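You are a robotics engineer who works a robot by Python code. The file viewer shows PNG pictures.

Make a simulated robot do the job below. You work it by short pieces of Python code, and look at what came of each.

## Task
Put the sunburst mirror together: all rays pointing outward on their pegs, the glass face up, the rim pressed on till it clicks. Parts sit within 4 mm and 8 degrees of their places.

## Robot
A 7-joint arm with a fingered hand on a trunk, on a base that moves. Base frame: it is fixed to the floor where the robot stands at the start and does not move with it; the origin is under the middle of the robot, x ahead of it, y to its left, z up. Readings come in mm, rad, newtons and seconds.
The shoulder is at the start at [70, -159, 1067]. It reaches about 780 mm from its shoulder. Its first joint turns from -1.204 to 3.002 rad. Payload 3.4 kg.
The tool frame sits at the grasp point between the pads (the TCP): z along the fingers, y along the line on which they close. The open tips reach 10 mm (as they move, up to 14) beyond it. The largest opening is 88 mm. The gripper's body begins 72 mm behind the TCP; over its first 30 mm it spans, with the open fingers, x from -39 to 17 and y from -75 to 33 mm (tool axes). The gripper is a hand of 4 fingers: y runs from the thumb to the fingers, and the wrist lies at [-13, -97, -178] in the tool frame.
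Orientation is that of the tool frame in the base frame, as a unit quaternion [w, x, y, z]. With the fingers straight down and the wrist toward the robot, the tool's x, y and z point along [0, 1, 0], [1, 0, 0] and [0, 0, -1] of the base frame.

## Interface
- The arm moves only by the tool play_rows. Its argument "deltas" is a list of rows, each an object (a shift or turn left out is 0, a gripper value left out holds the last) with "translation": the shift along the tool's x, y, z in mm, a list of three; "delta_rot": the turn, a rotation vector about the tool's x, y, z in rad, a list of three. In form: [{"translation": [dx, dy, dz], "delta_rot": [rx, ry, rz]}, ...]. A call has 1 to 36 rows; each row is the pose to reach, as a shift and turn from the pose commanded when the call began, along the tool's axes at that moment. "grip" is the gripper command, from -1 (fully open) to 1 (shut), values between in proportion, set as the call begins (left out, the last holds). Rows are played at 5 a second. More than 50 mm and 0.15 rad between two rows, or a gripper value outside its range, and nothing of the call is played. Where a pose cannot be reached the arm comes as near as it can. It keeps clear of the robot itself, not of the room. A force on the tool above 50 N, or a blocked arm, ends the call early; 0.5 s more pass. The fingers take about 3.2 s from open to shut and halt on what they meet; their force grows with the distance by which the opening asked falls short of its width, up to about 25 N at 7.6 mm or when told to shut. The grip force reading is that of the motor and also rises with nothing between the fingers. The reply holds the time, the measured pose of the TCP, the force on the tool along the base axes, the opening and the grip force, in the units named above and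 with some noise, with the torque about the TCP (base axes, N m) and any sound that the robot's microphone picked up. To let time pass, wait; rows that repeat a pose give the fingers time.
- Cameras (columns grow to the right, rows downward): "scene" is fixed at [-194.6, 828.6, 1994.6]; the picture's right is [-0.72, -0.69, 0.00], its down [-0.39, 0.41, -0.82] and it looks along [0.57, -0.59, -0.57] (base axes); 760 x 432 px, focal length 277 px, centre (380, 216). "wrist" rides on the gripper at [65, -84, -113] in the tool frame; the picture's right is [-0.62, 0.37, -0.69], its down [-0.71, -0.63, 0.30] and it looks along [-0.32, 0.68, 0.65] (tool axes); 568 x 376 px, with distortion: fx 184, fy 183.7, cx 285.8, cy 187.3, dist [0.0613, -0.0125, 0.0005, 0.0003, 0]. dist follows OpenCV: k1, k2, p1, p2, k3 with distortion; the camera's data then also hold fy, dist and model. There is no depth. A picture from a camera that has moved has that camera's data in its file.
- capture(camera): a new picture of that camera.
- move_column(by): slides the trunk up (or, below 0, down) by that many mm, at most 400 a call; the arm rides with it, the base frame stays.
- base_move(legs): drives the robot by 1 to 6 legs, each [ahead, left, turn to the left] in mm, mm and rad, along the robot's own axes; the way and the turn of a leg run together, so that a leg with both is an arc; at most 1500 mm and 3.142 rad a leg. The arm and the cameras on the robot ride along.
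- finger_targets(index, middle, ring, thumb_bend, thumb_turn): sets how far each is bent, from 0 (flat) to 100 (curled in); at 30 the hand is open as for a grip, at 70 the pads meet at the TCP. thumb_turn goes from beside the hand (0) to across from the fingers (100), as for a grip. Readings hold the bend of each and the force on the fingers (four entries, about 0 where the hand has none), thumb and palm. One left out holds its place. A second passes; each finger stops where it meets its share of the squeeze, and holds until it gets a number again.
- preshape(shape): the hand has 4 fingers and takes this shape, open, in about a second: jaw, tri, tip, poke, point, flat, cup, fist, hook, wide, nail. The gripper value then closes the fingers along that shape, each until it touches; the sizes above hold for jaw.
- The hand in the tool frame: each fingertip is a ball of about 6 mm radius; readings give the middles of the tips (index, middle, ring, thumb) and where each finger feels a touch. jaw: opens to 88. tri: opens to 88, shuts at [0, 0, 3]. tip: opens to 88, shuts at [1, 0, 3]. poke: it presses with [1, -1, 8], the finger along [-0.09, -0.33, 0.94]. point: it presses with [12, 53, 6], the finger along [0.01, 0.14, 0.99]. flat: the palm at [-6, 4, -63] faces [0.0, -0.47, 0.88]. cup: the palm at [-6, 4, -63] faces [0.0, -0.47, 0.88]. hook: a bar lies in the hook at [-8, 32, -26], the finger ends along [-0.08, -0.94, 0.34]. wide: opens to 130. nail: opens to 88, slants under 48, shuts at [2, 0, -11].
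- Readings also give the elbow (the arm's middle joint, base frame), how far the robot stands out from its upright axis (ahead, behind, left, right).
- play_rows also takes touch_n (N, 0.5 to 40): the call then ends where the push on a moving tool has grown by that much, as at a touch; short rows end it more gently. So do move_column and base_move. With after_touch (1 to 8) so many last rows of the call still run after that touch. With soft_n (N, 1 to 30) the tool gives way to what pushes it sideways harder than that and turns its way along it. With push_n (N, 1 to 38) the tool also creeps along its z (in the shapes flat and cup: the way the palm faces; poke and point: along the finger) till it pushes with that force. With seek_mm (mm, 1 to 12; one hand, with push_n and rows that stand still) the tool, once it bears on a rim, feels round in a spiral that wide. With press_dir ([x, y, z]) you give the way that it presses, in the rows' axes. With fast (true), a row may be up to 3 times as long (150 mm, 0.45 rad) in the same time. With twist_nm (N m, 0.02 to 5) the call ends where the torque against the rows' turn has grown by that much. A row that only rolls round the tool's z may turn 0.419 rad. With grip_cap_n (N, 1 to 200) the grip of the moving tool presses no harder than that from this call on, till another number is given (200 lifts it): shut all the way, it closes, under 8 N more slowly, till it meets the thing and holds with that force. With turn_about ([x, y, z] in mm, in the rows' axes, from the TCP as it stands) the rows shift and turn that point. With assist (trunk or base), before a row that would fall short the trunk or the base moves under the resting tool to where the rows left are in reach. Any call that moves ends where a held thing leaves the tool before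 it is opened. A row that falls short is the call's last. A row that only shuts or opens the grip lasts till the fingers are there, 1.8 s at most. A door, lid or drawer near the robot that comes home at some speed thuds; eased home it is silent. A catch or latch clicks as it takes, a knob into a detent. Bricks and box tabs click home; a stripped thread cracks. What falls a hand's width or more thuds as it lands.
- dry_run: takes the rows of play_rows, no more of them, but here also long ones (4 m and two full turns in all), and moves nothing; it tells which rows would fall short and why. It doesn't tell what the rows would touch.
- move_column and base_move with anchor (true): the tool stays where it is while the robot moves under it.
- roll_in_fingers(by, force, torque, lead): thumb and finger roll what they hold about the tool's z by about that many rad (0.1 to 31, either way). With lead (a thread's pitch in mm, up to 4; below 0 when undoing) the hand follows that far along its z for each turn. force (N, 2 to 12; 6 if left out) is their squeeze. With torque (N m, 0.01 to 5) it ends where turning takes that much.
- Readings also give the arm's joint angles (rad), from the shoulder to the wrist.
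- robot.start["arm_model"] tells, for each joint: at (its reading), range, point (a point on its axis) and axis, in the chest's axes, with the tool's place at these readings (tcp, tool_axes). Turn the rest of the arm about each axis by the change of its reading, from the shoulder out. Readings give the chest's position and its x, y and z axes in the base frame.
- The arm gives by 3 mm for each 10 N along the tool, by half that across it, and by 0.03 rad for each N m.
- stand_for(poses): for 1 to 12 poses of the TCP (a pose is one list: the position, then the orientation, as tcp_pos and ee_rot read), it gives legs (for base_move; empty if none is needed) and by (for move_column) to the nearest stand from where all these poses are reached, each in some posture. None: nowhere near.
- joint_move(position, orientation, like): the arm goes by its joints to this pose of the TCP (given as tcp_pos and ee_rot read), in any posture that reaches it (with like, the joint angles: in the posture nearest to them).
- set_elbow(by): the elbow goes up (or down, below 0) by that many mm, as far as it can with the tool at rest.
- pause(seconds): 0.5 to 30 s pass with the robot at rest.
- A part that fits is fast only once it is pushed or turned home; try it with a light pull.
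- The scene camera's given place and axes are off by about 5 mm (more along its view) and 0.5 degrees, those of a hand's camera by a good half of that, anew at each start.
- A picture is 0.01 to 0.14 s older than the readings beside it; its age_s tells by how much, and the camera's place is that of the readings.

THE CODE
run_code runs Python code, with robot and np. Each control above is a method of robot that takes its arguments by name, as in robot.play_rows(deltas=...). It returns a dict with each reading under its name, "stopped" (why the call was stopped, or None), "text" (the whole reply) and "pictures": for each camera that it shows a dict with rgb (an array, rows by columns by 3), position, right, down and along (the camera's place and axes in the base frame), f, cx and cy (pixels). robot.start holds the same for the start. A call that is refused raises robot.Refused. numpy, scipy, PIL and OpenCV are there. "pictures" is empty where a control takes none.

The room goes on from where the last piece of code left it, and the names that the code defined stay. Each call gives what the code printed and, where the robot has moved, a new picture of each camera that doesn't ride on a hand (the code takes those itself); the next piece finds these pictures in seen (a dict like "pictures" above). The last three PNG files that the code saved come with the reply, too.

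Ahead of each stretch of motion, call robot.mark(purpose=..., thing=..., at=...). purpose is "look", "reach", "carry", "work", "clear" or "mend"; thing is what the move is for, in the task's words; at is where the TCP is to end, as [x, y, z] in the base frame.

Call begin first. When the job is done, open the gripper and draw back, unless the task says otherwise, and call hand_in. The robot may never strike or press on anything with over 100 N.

Request:
begin()

```text
The code runs in /workdir/runs/start0.
t: 0.0
tcp_pos: [497.7, -271.8, 1137.2]
ee_rot: [-0.001, 0.707, 0.707, 0.001]
wrist_force: [0.5, 0.0, 0.3]
ft_torque: [-0.02, 0.0, 0.0]
width: 87.6
grasp_force: 0.0
shape: jaw
bend: [30.0, 30.0, 30.0, 30.0, 97.0]
finger forces: [0.0, 0.1, 0.0, 0.0, 0.1, 0.1]
fingertips: [[5.6, 48.9, 1.5], [-8.6, 49.7, 2.9], [-23.0, 49.6, 0.5], [-0.2, -50.0, 0.3]]
joint angles: [2.4, 1.124, 1.332, 1.642, 1.644, 1.492, -2.634]
elbow: [173.7, -397.6, 1168.7]
trunk travel left (down, up): [-690.0, 150.0]
robot x, y, heading: [0.5, -2.9, -0.002]
stands out: [562.0, 225.0, 221.0, 467.0]
chest position: [-0.5, -1.8, 1065.6]
chest axes: [[1.0, 0.0, -0.0004], [0.0, 1.0, 0.0016], [0.0004, -0.0016, 1.0]]
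at 0 s; pictures: scene
```

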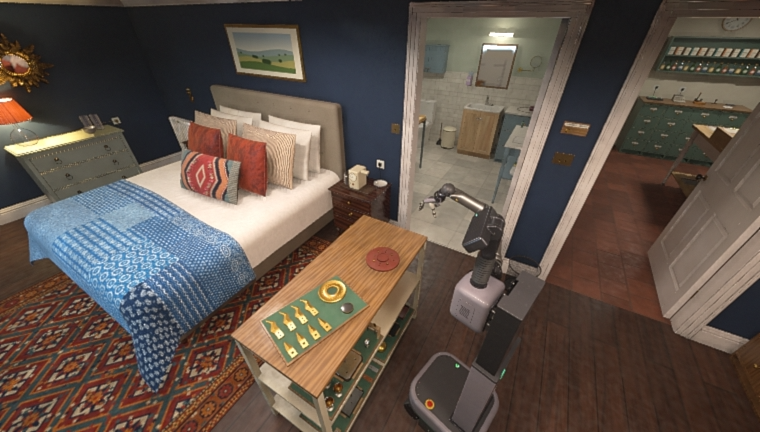

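```python
from PIL import Image
import cv2
print(robot.start.keys())
print(robot.start['arm_model'])
s=robot.capture(camera='scene'); P=s['pictures']['scene']
print({k:v for k,v in P.items() if k!='rgb'})
im=Image.fromarray(P['rgb']); im.crop((220,200,440,400)).resize((1320,1200),Image.LANCZOS).save('s.png')
w=robot.capture(camera='wrist'); W=w['pictures']['wrist']
print({k:v for k,v in W.items() if k!='rgb'})
Image.fromarray(W['rgb']).resize((1420,940),Image.LANCZOS).save('w.png')
print(w['text'])
```

```text
dict_keys(['stopped', 'text', 't', 'tcp_pos', 'ee_rot', 'wrist_force', 'ft_torque', 'width', 'grasp_force', 'shape', 'bend', 'finger forces', 'fingertips', 'joint angles', 'elbow', 'trunk travel left (down, up)', 'robot x, y, heading', 'stands out', 'chest position', 'chest axes', 'pictures', 'arm_model'])
{'at': [2.39983, 1.12312, 1.33134, 1.64323, 1.64462, 1.49208, -2.63318], 'range': [[-1.15192, 2.96706], [-0.40143, 2.56563], [-2.56563, 2.56563], [0.03491, 2.51327], [-2.86234, 2.86234], [-2.00713, 2.00713], [-3.00197, 3.00197]], 'point': [[69.6, -90.5, 0.4], [69.6, -157.1, 0.5], [94.1, -232.7, 27.5], [173.2, -397.1, 104.1], [252.7, -376.5, 157.3], [400.4, -280.0, 248.9], [433.5, -280.1, 205.0]], 'axis': [[0.0, -1.0, 0.0016], [0.7376, -0.0011, -0.6753], [0.2923, -0.901, 0.3207], [-0.5722, 0.1039, 0.8135], [0.7431, 0.4853, 0.4607], [-0.3883, 0.8734, -0.2939], [0.6018, -0.0012, -0.7987]], 'slides': [False, False, False, False, False, False, False], 'tcp': [497.2, -267.7, 71.0], 'tool_axes': [[0.0006, 1.0, -0.0011], [1.0, -0.0006, 0.0], [0.0, -0.0011, -1.0]]}
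{'position': array([-194.6,  828.6, 1994.6]), 'right': array([-0.7225, -0.6913,  0.    ]), 'down': array([-0.3937,  0.4115, -0.822 ]), 'along': array([ 0.5683, -0.5939, -0.5695]), 'f': 277.4, 'cx': 380.0, 'cy': 216.0, 'age_s': 0.035}
{'position': array([ 414.6, -203.9, 1250.3]), 'right': array([ 0.3676, -0.6229,  0.6905]), 'down': array([-0.6301, -0.7129, -0.3076]), 'along': array([ 0.6839, -0.322 , -0.6547]), 'f': 184.0, 'cx': 285.8, 'cy': 187.3, 'fy': 183.7, 'dist': array([ 0.0613, -0.0125,  0.0005,  0.0003,  0.    ]), 'model': 'radial', 'age_s': 0.052}
taken
at 0 s; pictures: s.png, w.png
```

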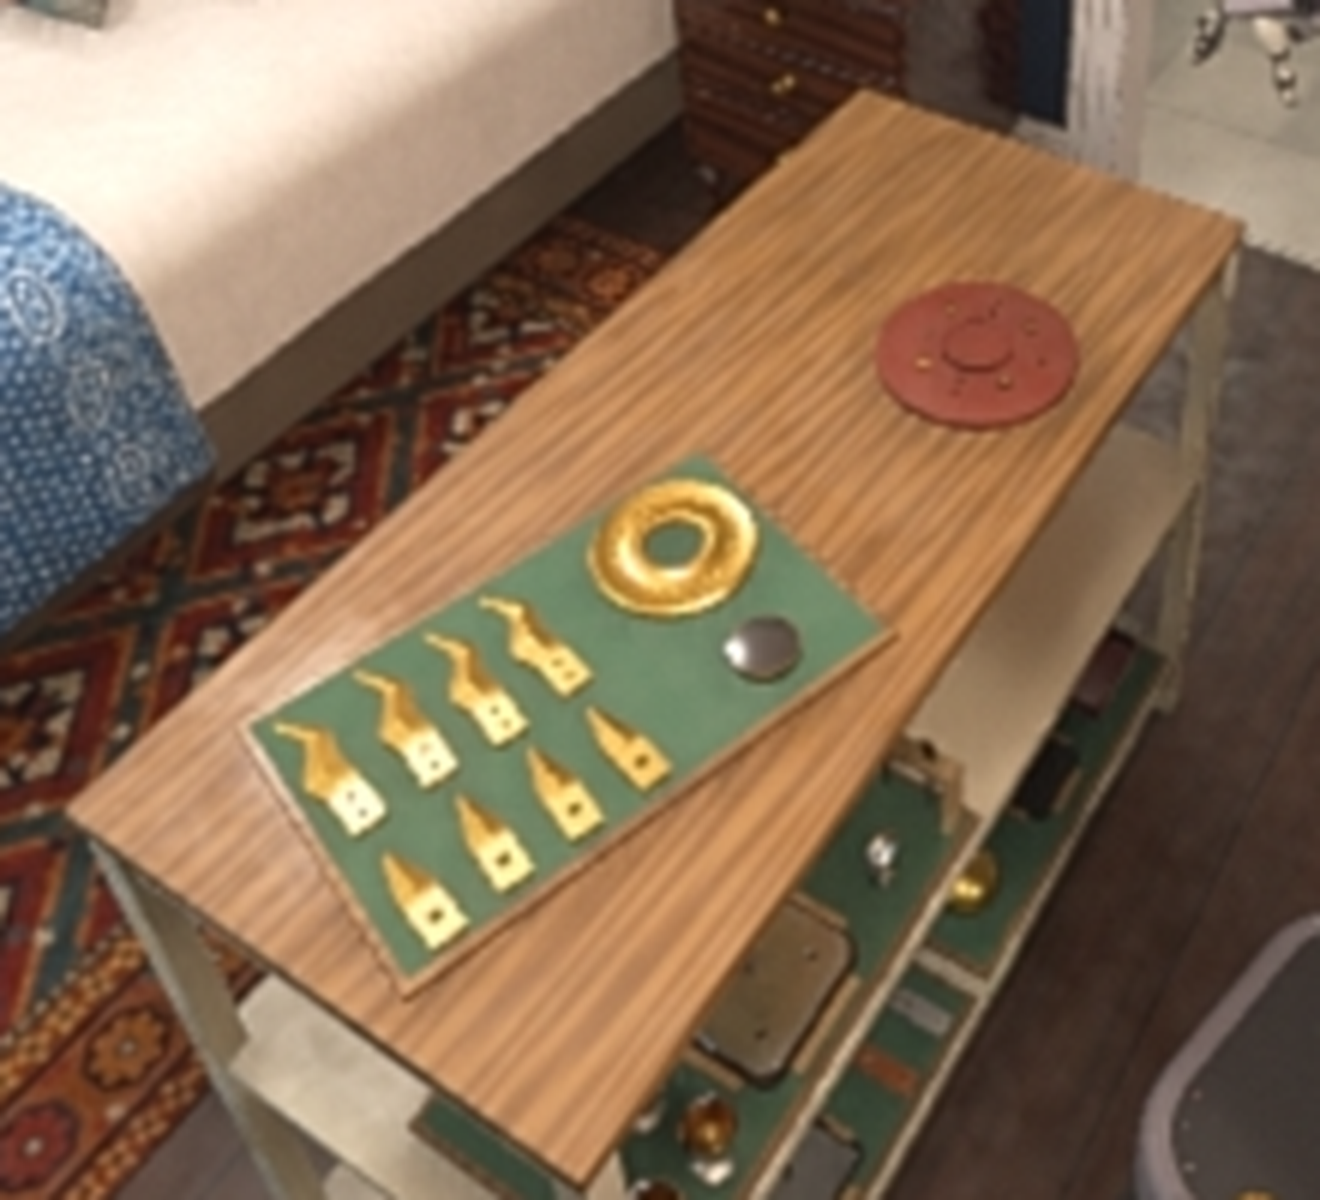

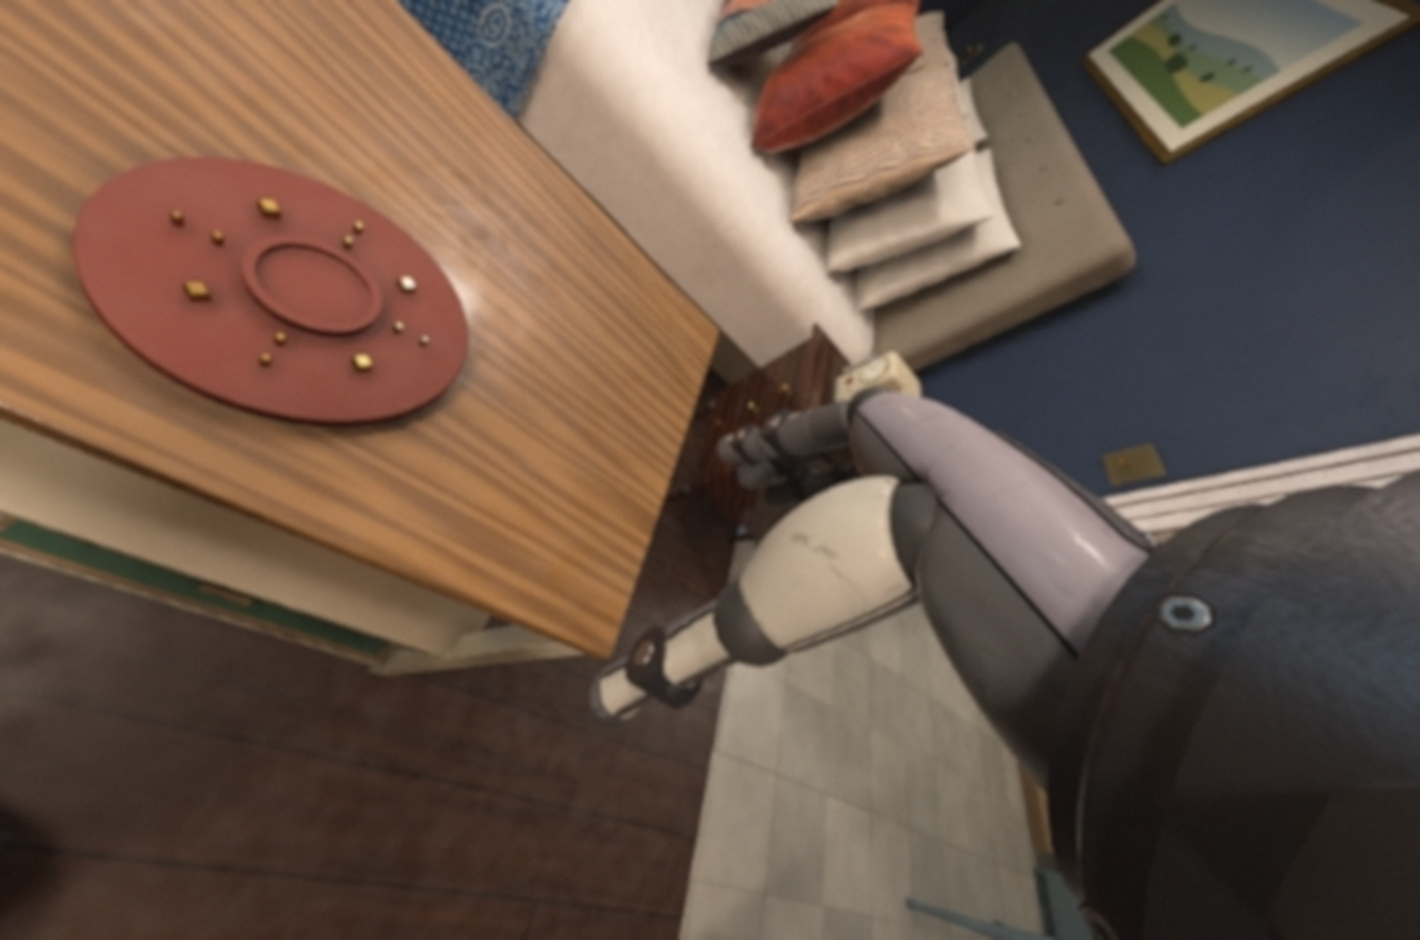

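```python
from scipy.spatial.transform import Rotation as Rot, Slerp
np.set_printoptions(precision=3,suppress=True,linewidth=150)
def cap(cam,n=4):
    ps=[robot.capture(camera=cam)['pictures'][cam] for _ in range(n)]
    p=dict(ps[-1]); p['rgb']=np.mean([q['rgb'].astype(float) for q in ps],0).round().astype(np.uint8)
    for k in ['position','right','down','along']: p[k]=np.mean([q[k] for q in ps],0)
    return p
def Kof(p): return np.array([[p['f'],0,p['cx']],[0,p.get('fy',p['f']),p['cy']],[0,0,1.]]), np.array(p.get('dist',np.zeros(5)),float)
def Rof(p): return np.array([p['right'],p['down'],p['along']]).T
def ray(p,uv):
    K,d=Kof(p)
    n=cv2.undistortPointsIter(np.array([[uv]],float),K,d,None,None,(3,100,1e-9))[0,0]
    v=Rof(p)@np.array([n[0],n[1],1]); return v/np.linalg.norm(v)
def onz(p,uv,z):
    v=ray(p,uv); o=np.array(p['position']); return o+v*(z-o[2])/v[2]
def proj(p,X):
    X=np.atleast_2d(np.array(X,float)); c=(X-p['position'])@Rof(p); K,d=Kof(p)
    x=c[:,0]/c[:,2]; y=c[:,1]/c[:,2]; r2=x*x+y*y
    k=1+d[0]*r2+d[1]*r2**2+d[4]*r2**3
    xd=x*k+2*d[2]*x*y+d[3]*(r2+2*x*x); yd=y*k+d[2]*(r2+2*y*y)+2*d[3]*x*y
    out=np.c_[K[0,0]*xd+K[0,2],K[1,1]*yd+K[1,2]]
    out[(c[:,2]<=0)|(r2>5)]=-1e4
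    return out
def tri(obs):
    A=np.zeros((3,3));b=np.zeros(3)
    for p,uv in obs:
        v=ray(p,uv);M=np.eye(3)-np.outer(v,v);A+=M;b+=M@p['position']
    X=np.linalg.solve(A,b)
    return X,[np.round(proj(p,X)[0]-uv,1) for p,uv in obs]
def ortho(p,x0,x1,y0,y1,z,s=4,grid=20,name=None):
    # image: up = +x, left = +y
    H=int((x1-x0)*s);Wd=int((y1-y0)*s)
    xs=x1-(np.arange(H)+.5)/s; ys=y1-(np.arange(Wd)+.5)/s
    X,Y=np.meshgrid(xs,ys,indexing='ij')
    uv=proj(p,np.c_[X.ravel(),Y.ravel(),np.full(X.size,z)]).astype(np.float32)
    im=cv2.remap(p['rgb'],uv[:,0].reshape(H,Wd),uv[:,1].reshape(H,Wd),cv2.INTER_CUBIC)
    if grid:
        ov=im.copy()
        for x in np.arange(np.ceil(x0/grid)*grid,x1,grid):
            r=int((x1-x)*s);cv2.line(ov,(0,r),(Wd,r),(255,255,255),1)
        for y in np.arange(np.ceil(y0/grid)*grid,y1,grid):
            c=int((y1-y)*s);cv2.line(ov,(c,0),(c,H),(255,255,255),1)
        im=cv2.addWeighted(im,.75,ov,.25,0)
        for x in np.arange(np.ceil(x0/grid)*grid,x1,grid): cv2.putText(im,str(int(x)),(2,int((x1-x)*s)-2),0,.4,(0,255,255),1)
        for y in np.arange(np.ceil(y0/grid)*grid,y1,grid): cv2.putText(im,str(int(y)),(int((y1-y)*s)+2,12),0,.4,(0,255,255),1)
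    if name: Image.fromarray(im).save(name)
    return im
def crop(p,u0,v0,u1,v1,s,name):
    im=cv2.resize(p['rgb'][v0:v1,u0:u1],None,fx=s,fy=s,interpolation=cv2.INTER_CUBIC)
    Image.fromarray(im).save(name); return im
S0=cap('scene',8);W0=cap('wrist',8)
sc=lambda u,v:(220+(u+.5)/6-.5,200+(v+.5)/6-.5)
wc=lambda u,v:((u+.5)/2.5-.5,(v+.5)/2.5-.5)
for a,b in [((865,90),(720,331)),((1243,222),(613,650)),((922,362),(268,205)),((1004,381),(196,288)),((950,309),(407,283)),((1030,328),(362,360))]:
    print(tri([(S0,sc(*a)),(W0,wc(*b))]))
crop(W0,20,50,200,180,7,'w.png')
```

```text
(array([1034.117, -285.725,  858.993]), [array([0. , 0.2]), array([ 0.3, -0.1])])
(array([ 566.444, -405.27 ,  849.514]), [array([-0.5, -0.1]), array([-0.4,  1.5])])
(array([643.189,   9.916, 875.989]), [array([-0.1, -0.1]), array([-0.3,  0.2])])
(array([568.509, -25.408, 876.033]), [array([-0.1, -0. ]), array([-0.2,  0.2])])
(array([678.615, -64.927, 873.856]), [array([-0.1, -0.1]), array([-0.4,  0.4])])
(array([603.126, -99.528, 873.785]), [array([-0.2, -0.2]), array([-0.7,  0.7])])
at 0 s; pictures: w.png
```

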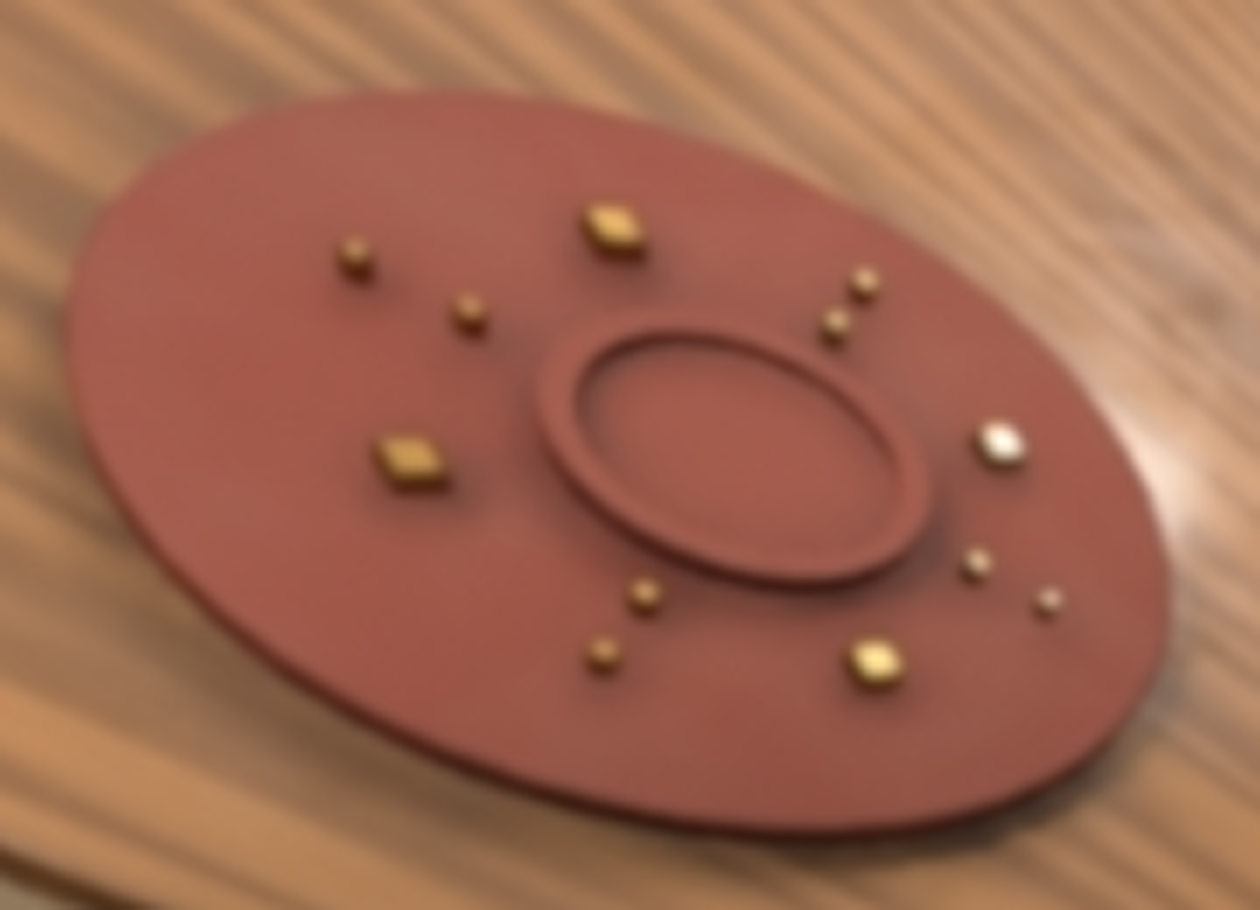

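```python
ortho(S0,250,1050,-450,850,862,s=1.2,grid=50,name='a.png');
ortho(S0,380,850,50,720,868,s=2.2,grid=50,name='b.png');
ortho(W0,490,760,-180,90,874,s=4,grid=20,name='c.png');
```

```text
at 0 s; pictures: a.png, b.png, c.png
```

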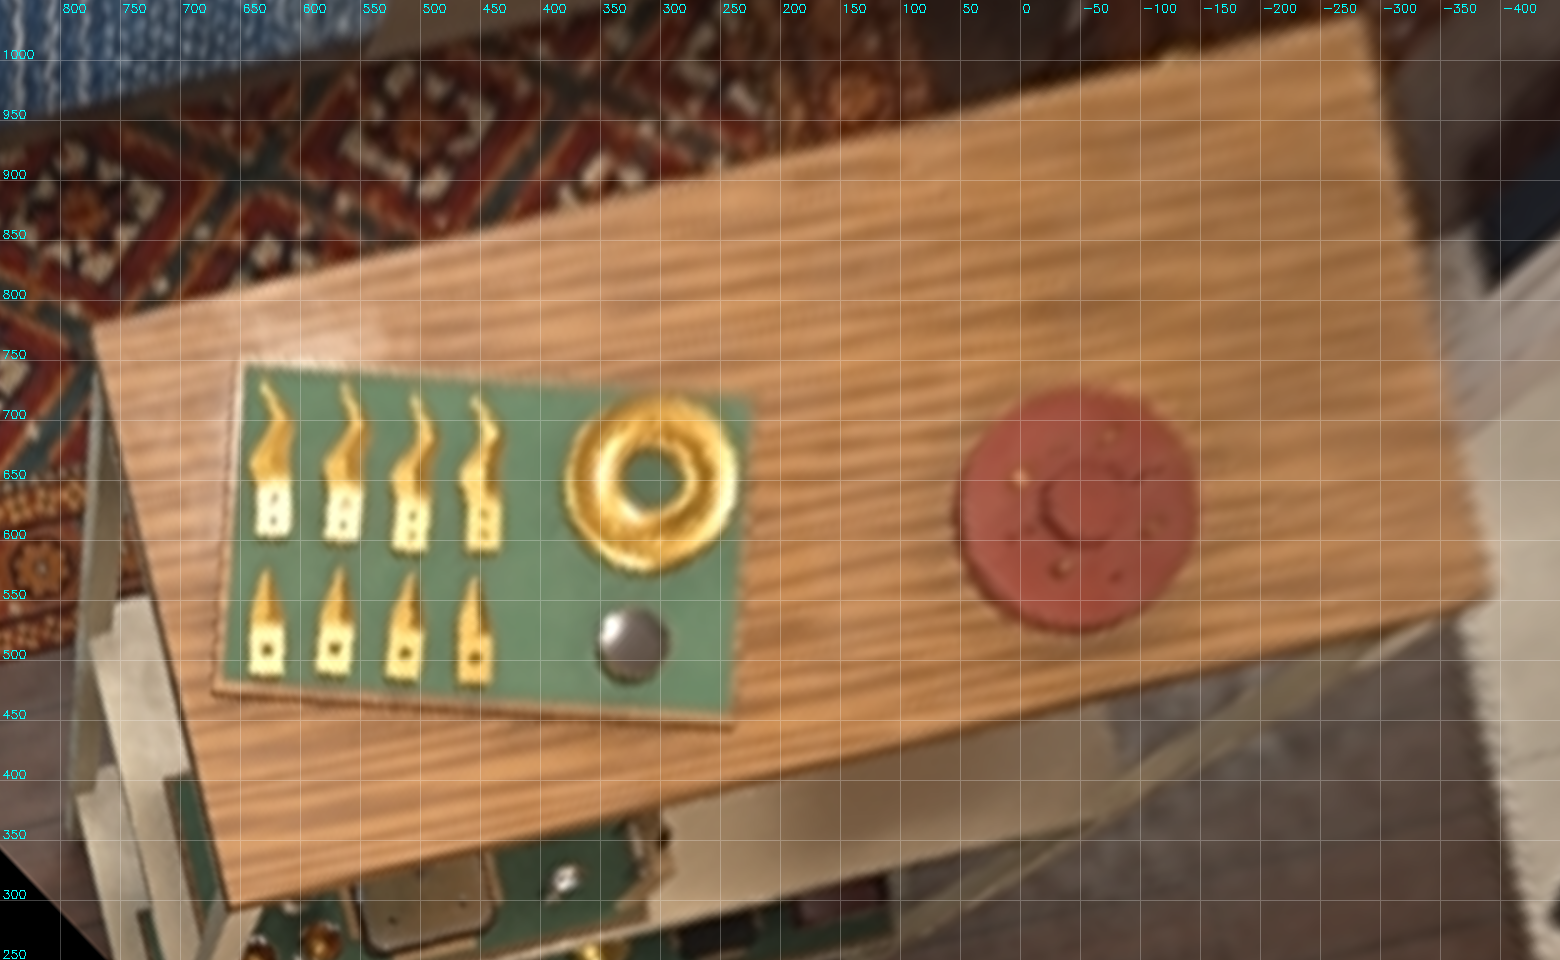

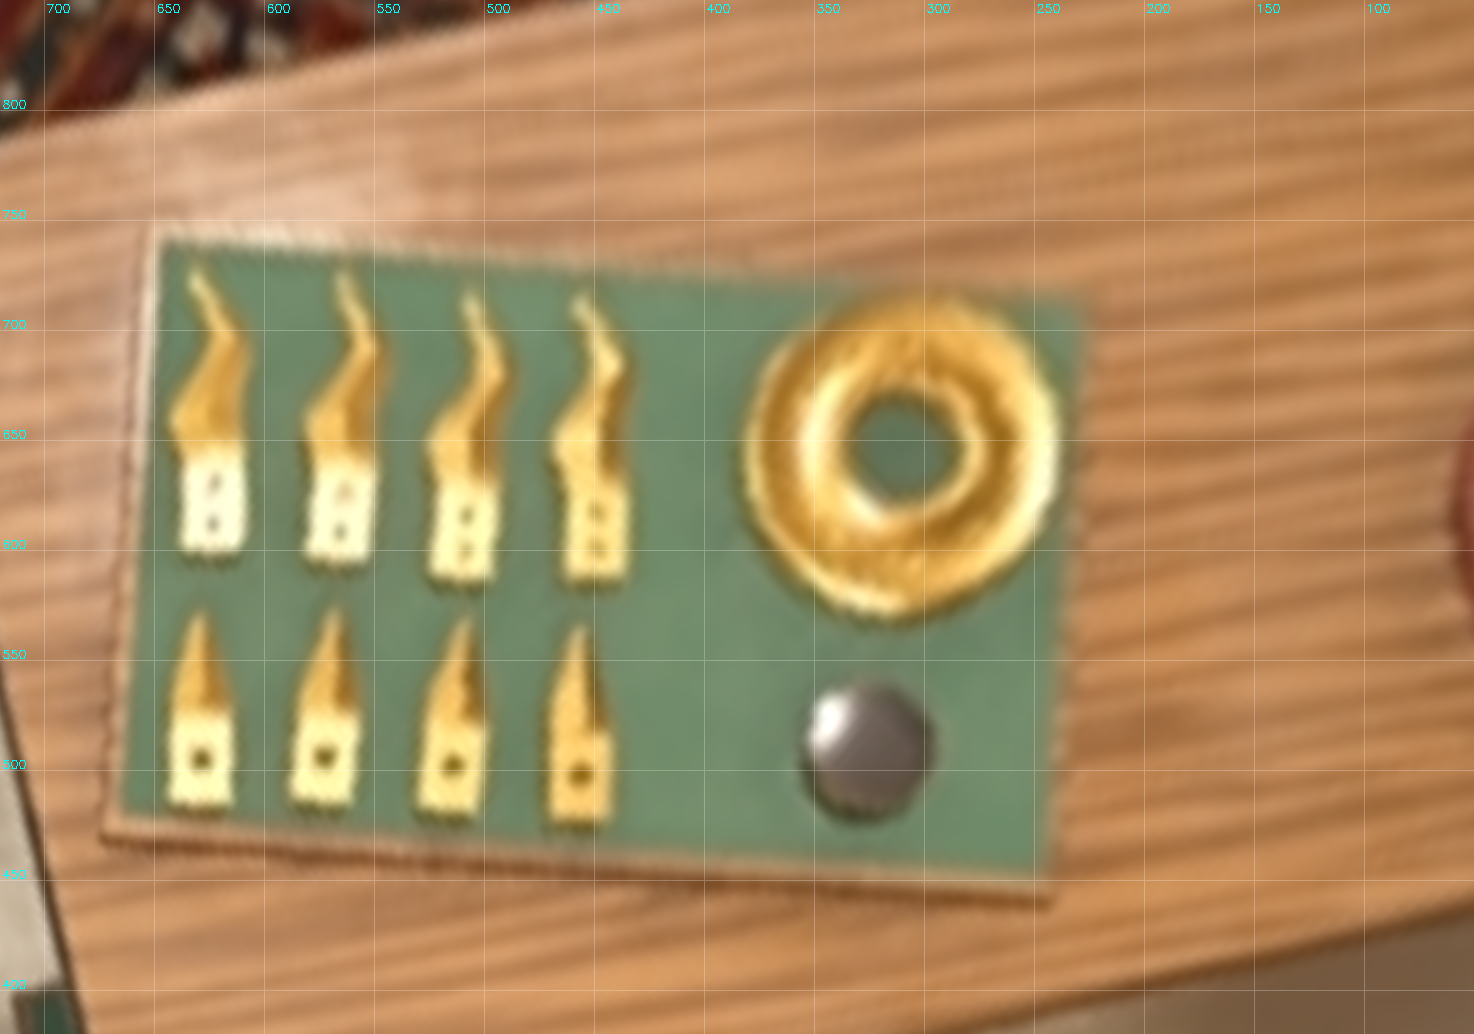

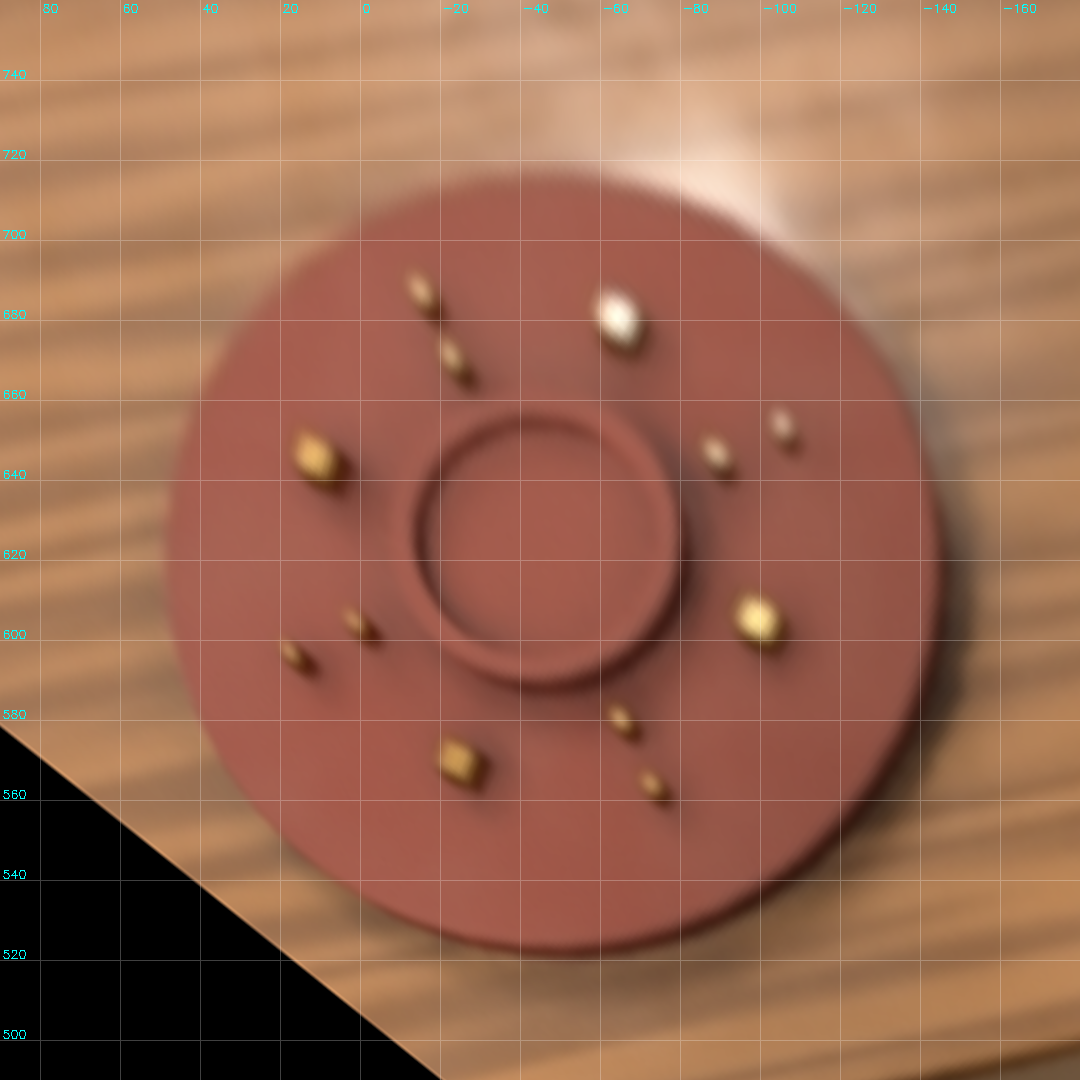

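```python
p=dict(S0); im=S0['rgb'].copy()
big=cv2.resize(im[170:432,290:570],None,fx=5,fy=5,interpolation=cv2.INTER_CUBIC)
def d(X,c):
    uv=proj(S0,X); uv=((uv-[290,170]+.5)*5).astype(np.int32); cv2.polylines(big,[uv],True,c,1)
for z,c in [(0,(255,0,0)),(250,(0,255,0))]:
    d([[225,221,z],[-225,221,z],[-225,-221,z],[225,-221,z]],c)
d([[292,660,0],[555,-390,0],[555,-390,858],[292,660,858]],(0,255,255))
d([[0,0,0],[0,0,1066],[70,-157,1066],[173,-397,1169],[400,-282,1315],[173,-397,1169],[70,-157,1066],[0,0,1066]],(255,255,0))
Image.fromarray(big).save('a.png')
AM=robot.start['arm_model']
q0=np.array(AM['at']);PT=np.array(AM['point']);AX=np.array(AM['axis']);AX/=np.linalg.norm(AX,axis=1)[:,None];RG=np.array(AM['range'])
def rod(a,t):
    K=np.array([[0,-a[2],a[1]],[a[2],0,-a[0]],[-a[1],a[0],0]]);return np.eye(3)+np.sin(t)*K+(1-np.cos(t))*K@K
def fk(q):
    R=np.eye(3);t=np.zeros(3);ps=[];ax=[]
    for i in range(7):
        ps.append(R@PT[i]+t);ax.append(R@AX[i])
        Ri=rod(AX[i],q[i]-q0[i]); t=t+R@(PT[i]-Ri@PT[i]);R=R@Ri
    return R@np.array(AM['tcp'])+t,R@np.array(AM['tool_axes']).T,np.array(ps),np.array(ax)
def Ryaw(psi):
    a=np.radians(psi);y=np.array([np.cos(a),np.sin(a),0]);z=np.array([0,0,-1.]);return np.c_[np.cross(y,z),y,z]
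def quat(R):
    q=Rot.from_matrix(R).as_quat();return [float(q[3]),float(q[0]),float(q[1]),float(q[2])]
def Rq(q): return Rot.from_quat([q[1],q[2],q[3],q[0]]).as_matrix()
C=np.array([624,-44.])
def pl(th,psi,r=68,z=885): return [C[0]+r*np.cos(np.radians(th)),C[1]+r*np.sin(np.radians(th)),z]+quat(Ryaw(psi))
poses=[pl(-20,70),pl(-65,25),pl(-110,-20),pl(-155,-65),pl(25,-65),pl(70,-20),pl(115,25),pl(160,70)]
print(robot.stand_for(poses=poses)['text'])
pk=[[630,622,880]+quat(Ryaw(90)),[515,628,880]+quat(Ryaw(90)),[620,508,880]+quat(Ryaw(-90)),[512,514,880]+quat(Ryaw(-90))]
print(robot.stand_for(poses=pk)['text'])
print(robot.stand_for(poses=poses+pk)['text'])
```

```text
legs: [[150.0, 75.0, 0.0]]
by: 0.0
legs: [[75.0, 525.0, 0.0], [0.0, 0.0, 0.262]]
by: 0.0
legs: None
by: None
at 0 s; pictures: scene, a.png
```

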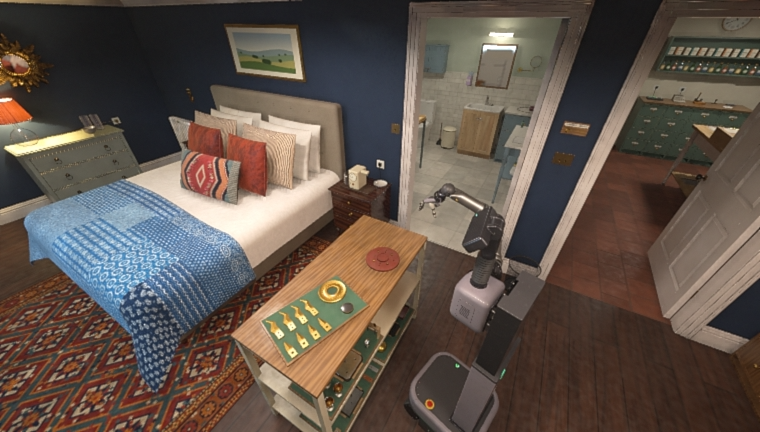

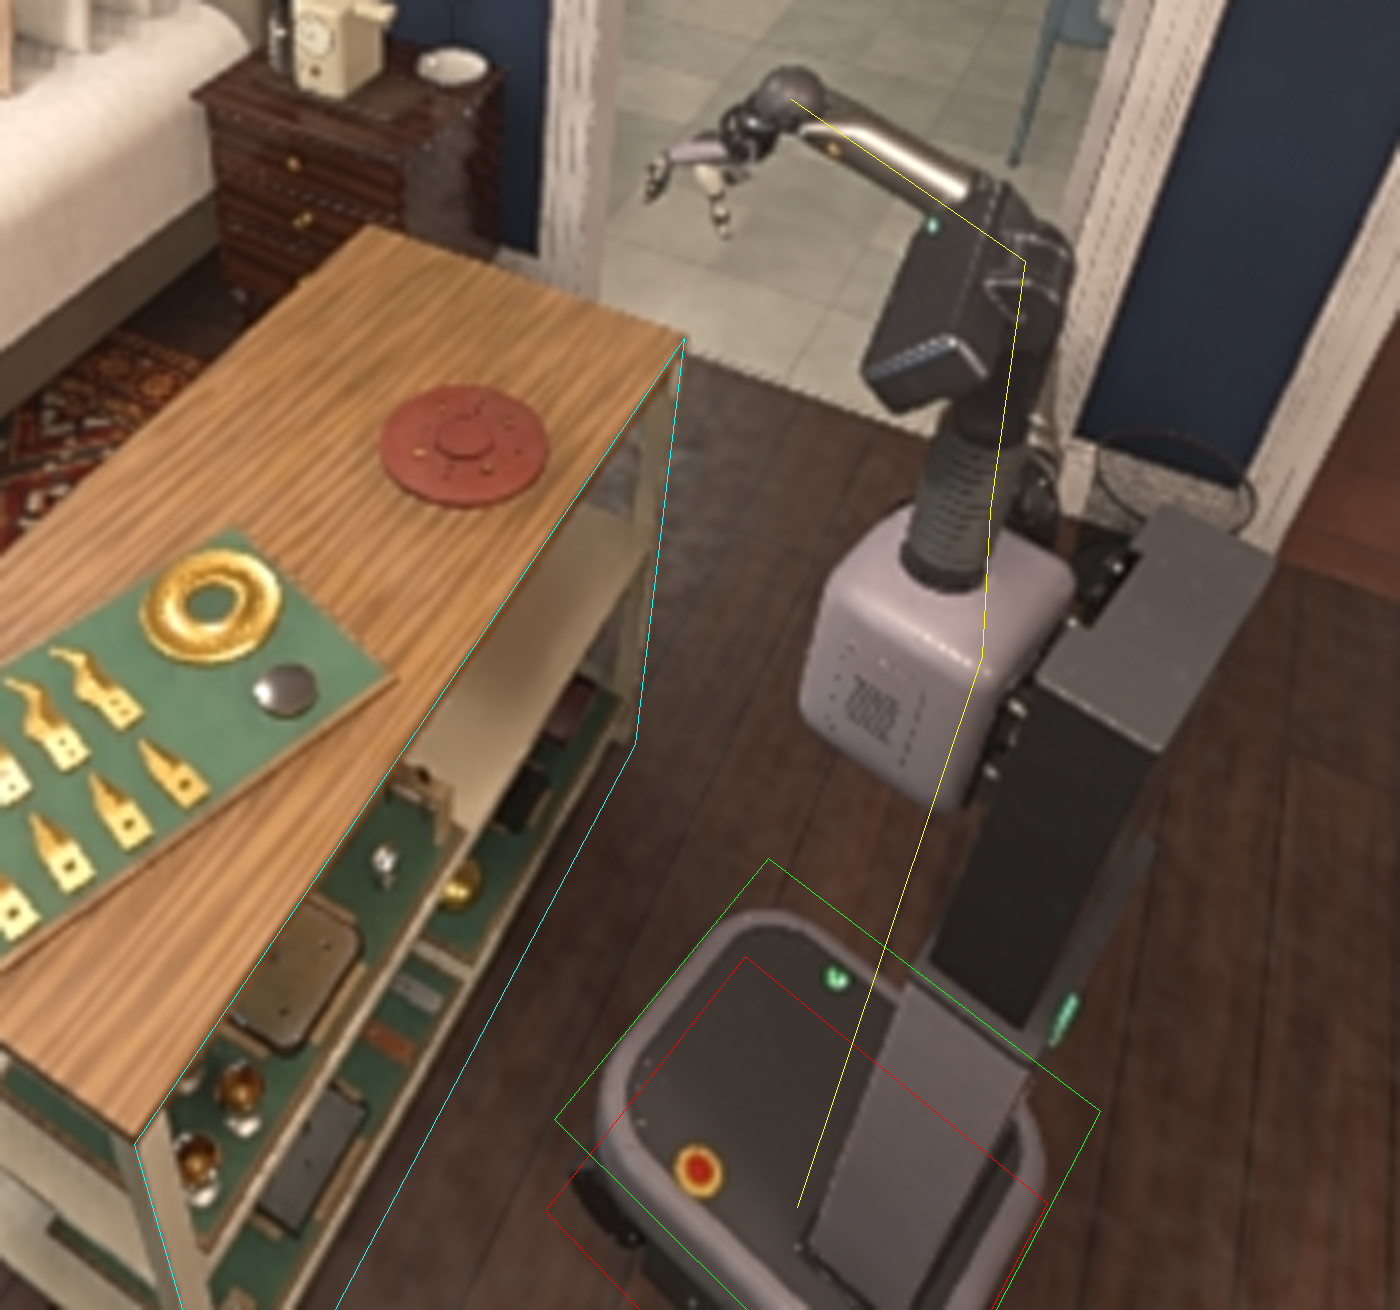

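```python
from scipy.optimize import least_squares
for z in (852,858):
    a=onz(S0,sc(585,1182),z);b=onz(S0,sc(1243,222),z);c=onz(W0,wc(613,650),z);d_=onz(W0,wc(0,403),z);print(a,b,c,d_)
for e in [0.035,0.2,0.4,0.6,0.8,1.0,1.2,1.5]:
    q=q0.copy();q[3]=e;ps=fk(q)[2];print(e,np.linalg.norm(ps[5]-ps[1]).round(1),end='; ')
print()
print(np.array([robot.capture(camera='wrist')['pictures']['wrist']['position'] for _ in range(5)]))
print(robot.capture(camera='wrist').keys())
def ik(p,R,qi,w=0.02):
    def f(q):
        t,Rr,ps,_=fk(q)
        return np.r_[(t-p)/10,Rot.from_matrix(Rr@R.T).as_rotvec()*30,w*(q-qi)]
    r=least_squares(f,np.clip(qi,RG[:,0]+.06,RG[:,1]-.06),bounds=(RG[:,0]+.05,RG[:,1]-.05),max_nfev=60)
    return r.x,np.linalg.norm(r.fun[:6])*10
nT=np.array([.97,.243]);vT=np.array([-.243,.97])
def stand(vs,hd,us=-195):
    h=np.radians(hd);Rz=rod([0,0,1],h)[:2,:2]
    sh=nT*(443.6+us)+vT*vs
    return np.r_[sh-Rz@[70,-157],h]
def inchest(st,p,R,zc=1066):
    Rz=rod([0,0,1],st[2]);return Rz.T@(np.array(p)-[st[0],st[1],zc]),Rz.T@R
Sx=[(512,457),(516,513),(520,572),(519,629)];Lx=[(622,449),(622,508),(630,565),(635,623)]
jobs=[('S1',Sx[0],1,-20,0),('L3',Lx[2],1,-65,130),('S2',Sx[1],-1,160,180),('S4',Sx[3],1,-110,180),('L1',Lx[0],-1,25,230),('S3',Sx[2],-1,70,230),('L2',Lx[1],-1,115,280),('L4',Lx[3],1,-155,280)]
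for hd in (14,26):
  for n,xy,ty,th,vs in jobs:
    st=stand(vs,hd)
    for p,psi in (([*xy,880],90*ty),(pl(th,0)[:3],th+90*ty)):
        pc,Rc=inchest(st,p,Ryaw(psi),1110);q,e=ik(pc,Rc,np.array([1.6,.6,1.2,1.,1.6,1.2,-1.6]))
        ps=fk(q)[2]
        print(hd,n,psi,q.round(2),round(e,1),np.linalg.norm(ps[5]-ps[1]).round(),ps[3].round())
```

```text
[297.643 653.553 852.   ] [ 561.689 -403.483  852.   ] [ 568.477 -402.889  852.   ] [472.803 -36.772 852.   ]
[295.058 654.472 858.   ] [ 557.718 -397.013  858.   ] [ 566.159 -399.892  858.   ] [471.926 -39.29  858.   ]
0.035 573.0; 0.2 575.0; 0.4 572.1; 0.6 563.4; 0.8 549.2; 1.0 529.5; 1.2 504.5; 1.5 457.6; 
[[ 414.6 -203.9 1250.3]
 [ 414.6 -203.9 1250.3]
 [ 414.6 -203.9 1250.3]
 [ 414.6 -203.9 1250.3]
 [ 414.6 -203.9 1250.3]]
dict_keys(['stopped', 'text', 'taken', 'pictures'])
14 S1 90 [ 1.75  0.26  1.21  1.74  1.57  0.59 -2.95] 4.9 412.0 [ 344. -204.   41.]
14 S1 70 [ 2.38  0.74 -0.3   1.35  0.46 -0.97 -2.01] 0.0 483.0 [ 228. -352.  127.]
14 L3 90 [ 2.01 -0.18  0.35  1.08  0.53 -0.67 -1.43] 0.0 520.0 [328. -98.  94.]
14 L3 25 [-0.03  2.04  2.45  1.76  1.57  0.11 -2.95] 100.8 410.0 [  95. -415.  109.]
14 S2 -90 [ 1.82 -0.06  1.07  1.32  1.91  1.8  -0.09] 0.0 487.0 [ 342. -115.   56.]
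14 S2 70 [ 2.53  0.87 -0.7   1.29  0.5  -1.2  -2.29] 0.0 492.0 [ 183. -383.  124.]
14 S4 90 [ 1.79  0.26  1.14  1.68  1.57  0.53 -2.95] 31.9 424.0 [ 342. -205.   49.]
14 S4 -20 [ 1.87  1.86  1.21  1.55  1.25  0.89 -2.75] 0.0 448.0 [  20. -433.  -25.]
14 L1 -90 [ 1.84  0.19  0.92  1.22  1.77  1.71 -0.45] 0.0 502.0 [ 343. -188.   59.]
14 L1 -65 [ 1.9   1.28  0.96  1.23  1.1   1.2  -1.66] 0.0 500.0 [ 172. -418.   18.]
14 S3 -90 [ 1.78 -0.1   1.09  1.19  1.87  1.84 -0.16] 0.0 505.0 [ 342. -104.   44.]
14 S3 -20 [ 1.67  1.64  1.33  1.59  1.15  0.9  -2.43] 0.0 442.0 [  80. -438.   -5.]
14 L2 -90 [ 1.8   0.14  0.94  1.1   1.76  1.74 -0.51] 0.0 518.0 [ 346. -174.   48.]
14 L2 25 [-0.47  2.12  2.52  1.22  0.39 -0.74 -1.6 ] 0.0 502.0 [ 149. -405.  108.]
14 L4 90 [ 2.01  0.03  0.32  1.11  0.45 -0.75 -1.56] 0.0 516.0 [ 334. -157.   95.]
14 L4 -65 [ 1.86  1.75  1.19  1.43  0.93  1.2  -1.92] 0.0 469.0 [  50. -437.  -16.]
26 S1 90 [ 1.77  0.47  1.16  1.74  1.57  0.59 -2.95] 4.9 412.0 [ 328. -260.   41.]
26 S1 70 [ 2.5   0.82 -0.58  1.35  0.57 -1.   -2.07] 0.0 483.0 [ 196. -372.  131.]
26 L3 90 [ 2.01  0.01  0.26  1.08  0.53 -0.67 -1.43] 0.0 520.0 [ 335. -153.   94.]
26 L3 25 [ 0.36  2.07  2.    1.76  1.57  0.11 -2.95] 100.7 410.0 [  41. -415.  109.]
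26 S2 -90 [ 1.82  0.14  1.02  1.32  1.91  1.8  -0.09] 0.0 487.0 [ 345. -173.   55.]
26 S2 70 [ 0.38  1.97  2.    1.29 -0.2  -1.14 -1.87] 0.0 492.0 [  49. -425.   84.]
26 S4 90 [ 2.22 -0.05  0.33  1.54  0.77 -0.39 -1.59] 0.0 451.0 [ 308. -133.  147.]
26 S4 -20 [ 1.85  2.08  1.31  1.55  1.22  0.94 -2.77] 0.0 448.0 [ -36. -415.  -37.]
26 L1 -90 [ 1.82  0.42  0.94  1.22  1.71  1.76 -0.45] 0.0 502.0 [ 330. -250.   49.]
26 L1 -65 [ 1.71  1.53  1.25  1.23  0.99  1.27 -1.7 ] 0.0 500.0 [ 110. -435.   -2.]
26 S3 -90 [ 1.78  0.11  1.04  1.19  1.88  1.83 -0.16] 0.0 505.0 [ 347. -162.   45.]
26 S3 -20 [ 1.73  1.85  1.31  1.59  1.13  0.93 -2.45] 0.0 442.0 [  20. -433.  -14.]
26 L2 -90 [ 1.79  0.36  0.94  1.1   1.72  1.76 -0.5 ] 0.0 518.0 [ 337. -234.   43.]
26 L2 25 [ 0.14  2.    2.06  1.22  0.09 -0.72 -1.43] 0.0 502.0 [  70. -422.   94.]
26 L4 90 [ 2.02  0.22  0.22  1.11  0.47 -0.75 -1.56] 0.0 516.0 [ 329. -211.   96.]
26 L4 -65 [ 1.79  1.96  1.3   1.43  0.9   1.22 -1.94] 0.0 469.0 [  -8. -426.  -24.]
at 0 s; pictures: none, as the robot has not moved
```

```python
last=robot.start
def show(r,keys=('t','tcp_pos','wrist_force','ft_torque','width','grasp_force')):
    R=Rq(r['ee_rot'])
    print({k:r[k] for k in keys},'yaw',round(np.degrees(np.arctan2(R[1,1],R[0,1])),2),'zax',R[:,2].round(3),'stopped:',r['stopped'])
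def base_to(st):
    global last
    x,y,h=last['robot x, y, heading'];dh=st[2]-h
    d=rod([0,0,1],-(h+dh/2))[:2,:2]@(st[:2]-np.array([x,y]))
    if abs(dh)>1e-3:d*=dh/2/np.sin(dh/2)
    last=robot.base_move(legs=[[float(d[0]),float(d[1]),float(dh)]]);return last
st=stand(0,14,-205);print(st)
robot.mark(purpose='reach',thing='first short ray',at=[512,457,980])
print(base_to(st)['text'])
LOG=[]
def wcap(tag,n=6):
    p=cap('wrist',n);p['tag']=tag;p['rd']={k:v for k,v in last.items() if k!='pictures'};LOG.append(p);return p
W0['tag']='start';W0['rd']={k:v for k,v in robot.start.items() if k!='pictures'};LOG.append(W0)
W1=wcap('stand1');crop(W1,0,0,568,376,2.5,'w.png');
```

```text
[125.54  193.382   0.244]
t: 2.1
tcp_pos: [673.6, 58.5, 1136.9]
ee_rot: [-0.002, 0.614, 0.789, 0.001]
wrist_force: [0.6, 0.2, 1.0]
ft_torque: [-0.02, 0.01, 0.0]
width: 87.8
grasp_force: 0.1
shape: jaw
bend: [30.0, 30.0, 30.0, 30.0, 97.0]
finger forces: [0.0, 0.0, 0.1, 0.0, 0.0, 0.2]
fingertips: [[5.6, 48.9, 1.5], [-8.6, 49.7, 2.9], [-23.0, 49.6, 0.5], [-0.2, -50.0, 0.3]]
joint angles: [2.4, 1.122, 1.332, 1.641, 1.646, 1.492, -2.634]
elbow: [389.9, -144.3, 1169.3]
trunk travel left (down, up): [-690.0, 150.0]
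robot x, y, heading: [120.5, 199.0, 0.248]
stands out: [563.0, 244.0, 262.0, 466.0]
chest position: [124.9, 196.5, 1067.0]
chest axes: [[0.9691, 0.2466, -0.0006], [-0.2466, 0.9691, 0.0012], [0.0009, -0.001, 1.0]]
at 2 s; pictures: scene, w.png
```

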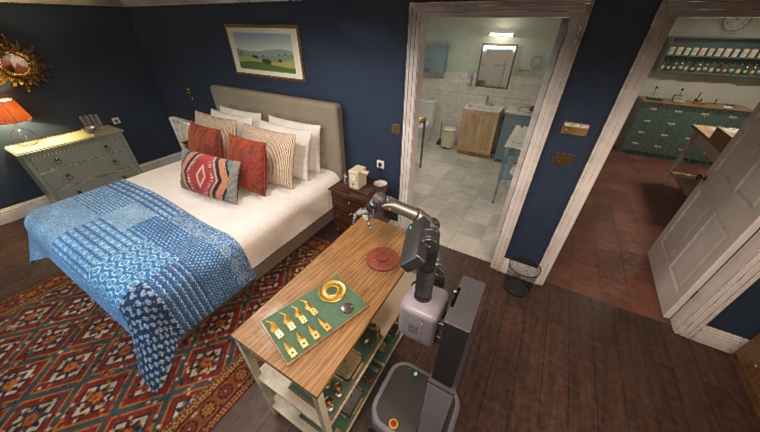

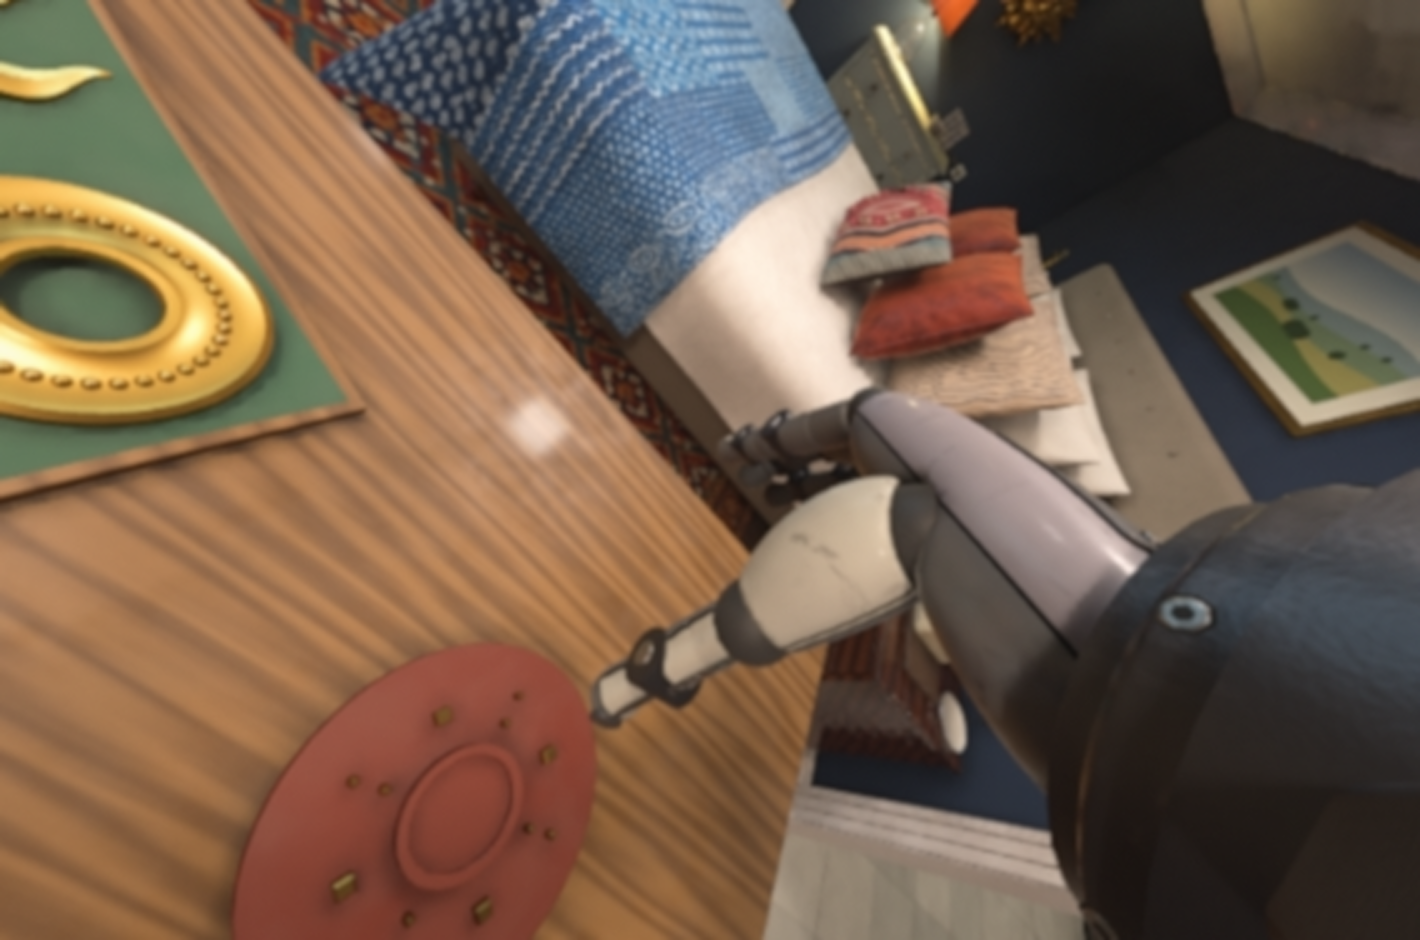

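```python
def chest(r=None):
    r=r or last;return np.array(r['chest position']),np.array(r['chest axes']).T
def ikw(p,R,qi):
    c,A=chest();return ik(A.T@(np.array(p)-c),A.T@R,np.array(qi))
qa=np.array(last['joint angles'])
qb,e=ikw([512,457,950],Ryaw(90),[1.9,.26,1.2,1.7,-1.5,-.8,0.1]);print(qb,e)
c,A=chest()
for s in np.linspace(0,1,9):
    t,R,ps,_=fk(qa+(qb-qa)*s);print((c+A@t).round(),(c+A@ps[3]).round(),(A@R)[:,2].round(2))
```

```text
[ 1.89   0.314  1.401  1.687 -1.285 -0.825  0.013] 9.701749146100202e-05
[ 673.   60. 1138.] [ 391. -146. 1171.] [-0.  0. -1.]
[ 747.  102. 1177.] [ 409. -124. 1180.] [ 0.38  0.07 -0.92]
[ 783.  173. 1228.] [ 428. -101. 1186.] [ 0.67  0.22 -0.71]
[ 771.  269. 1262.] [ 445.  -75. 1188.] [ 0.74  0.46 -0.49]
[ 716.  369. 1255.] [ 461.  -48. 1187.] [ 0.57  0.71 -0.41]
[ 639.  446. 1202.] [ 475.  -20. 1182.] [ 0.28  0.8  -0.53]
[ 567.  481. 1117.] [ 486.    9. 1174.] [ 0.04  0.67 -0.75]
[ 523.  479. 1025.] [ 495.   39. 1162.] [-0.06  0.35 -0.93]
[512. 457. 950.] [ 500.   68. 1149.] [-0. -0. -1.]
at 2 s; pictures: none, as the robot has not moved
```

```python
robot.mark(purpose='reach',thing='first short ray',at=[512,457,945])
last=robot.joint_move(position=[512,457,945],orientation=quat(Ryaw(90)),like=[float(x) for x in qb]);print(last['text'])
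W2=wcap('preS1');crop(W2,0,0,568,376,2.5,'w.png');
```

```text
t: 6.6
tcp_pos: [512.3, 457.2, 943.5]
ee_rot: [-0.001, -0.001, 1.0, 0.0]
wrist_force: [0.1, -0.2, -0.7]
ft_torque: [0.01, -0.01, 0.0]
width: 87.9
grasp_force: 0.0
shape: jaw
bend: [30.0, 30.0, 30.0, 30.0, 97.0]
finger forces: [0.0, 0.0, 0.0, 0.0, 0.0, 0.1]
fingertips: [[5.6, 48.9, 1.5], [-8.6, 49.7, 2.9], [-23.0, 49.6, 0.5], [-0.2, -50.0, 0.3]]
joint angles: [1.936, 0.302, 1.333, 1.688, -1.232, -0.768, -0.007]
elbow: [495.6, 68.6, 1158.8]
trunk travel left (down, up): [-690.0, 150.0]
robot x, y, heading: [120.6, 199.1, 0.248]
stands out: [485.0, 243.0, 262.0, 278.0]
chest position: [125.2, 197.1, 1066.6]
chest axes: [[0.9691, 0.2465, -0.0008], [-0.2465, 0.9691, 0.0006], [0.0009, -0.0004, 1.0]]
at 7 s; pictures: scene, w.png
```

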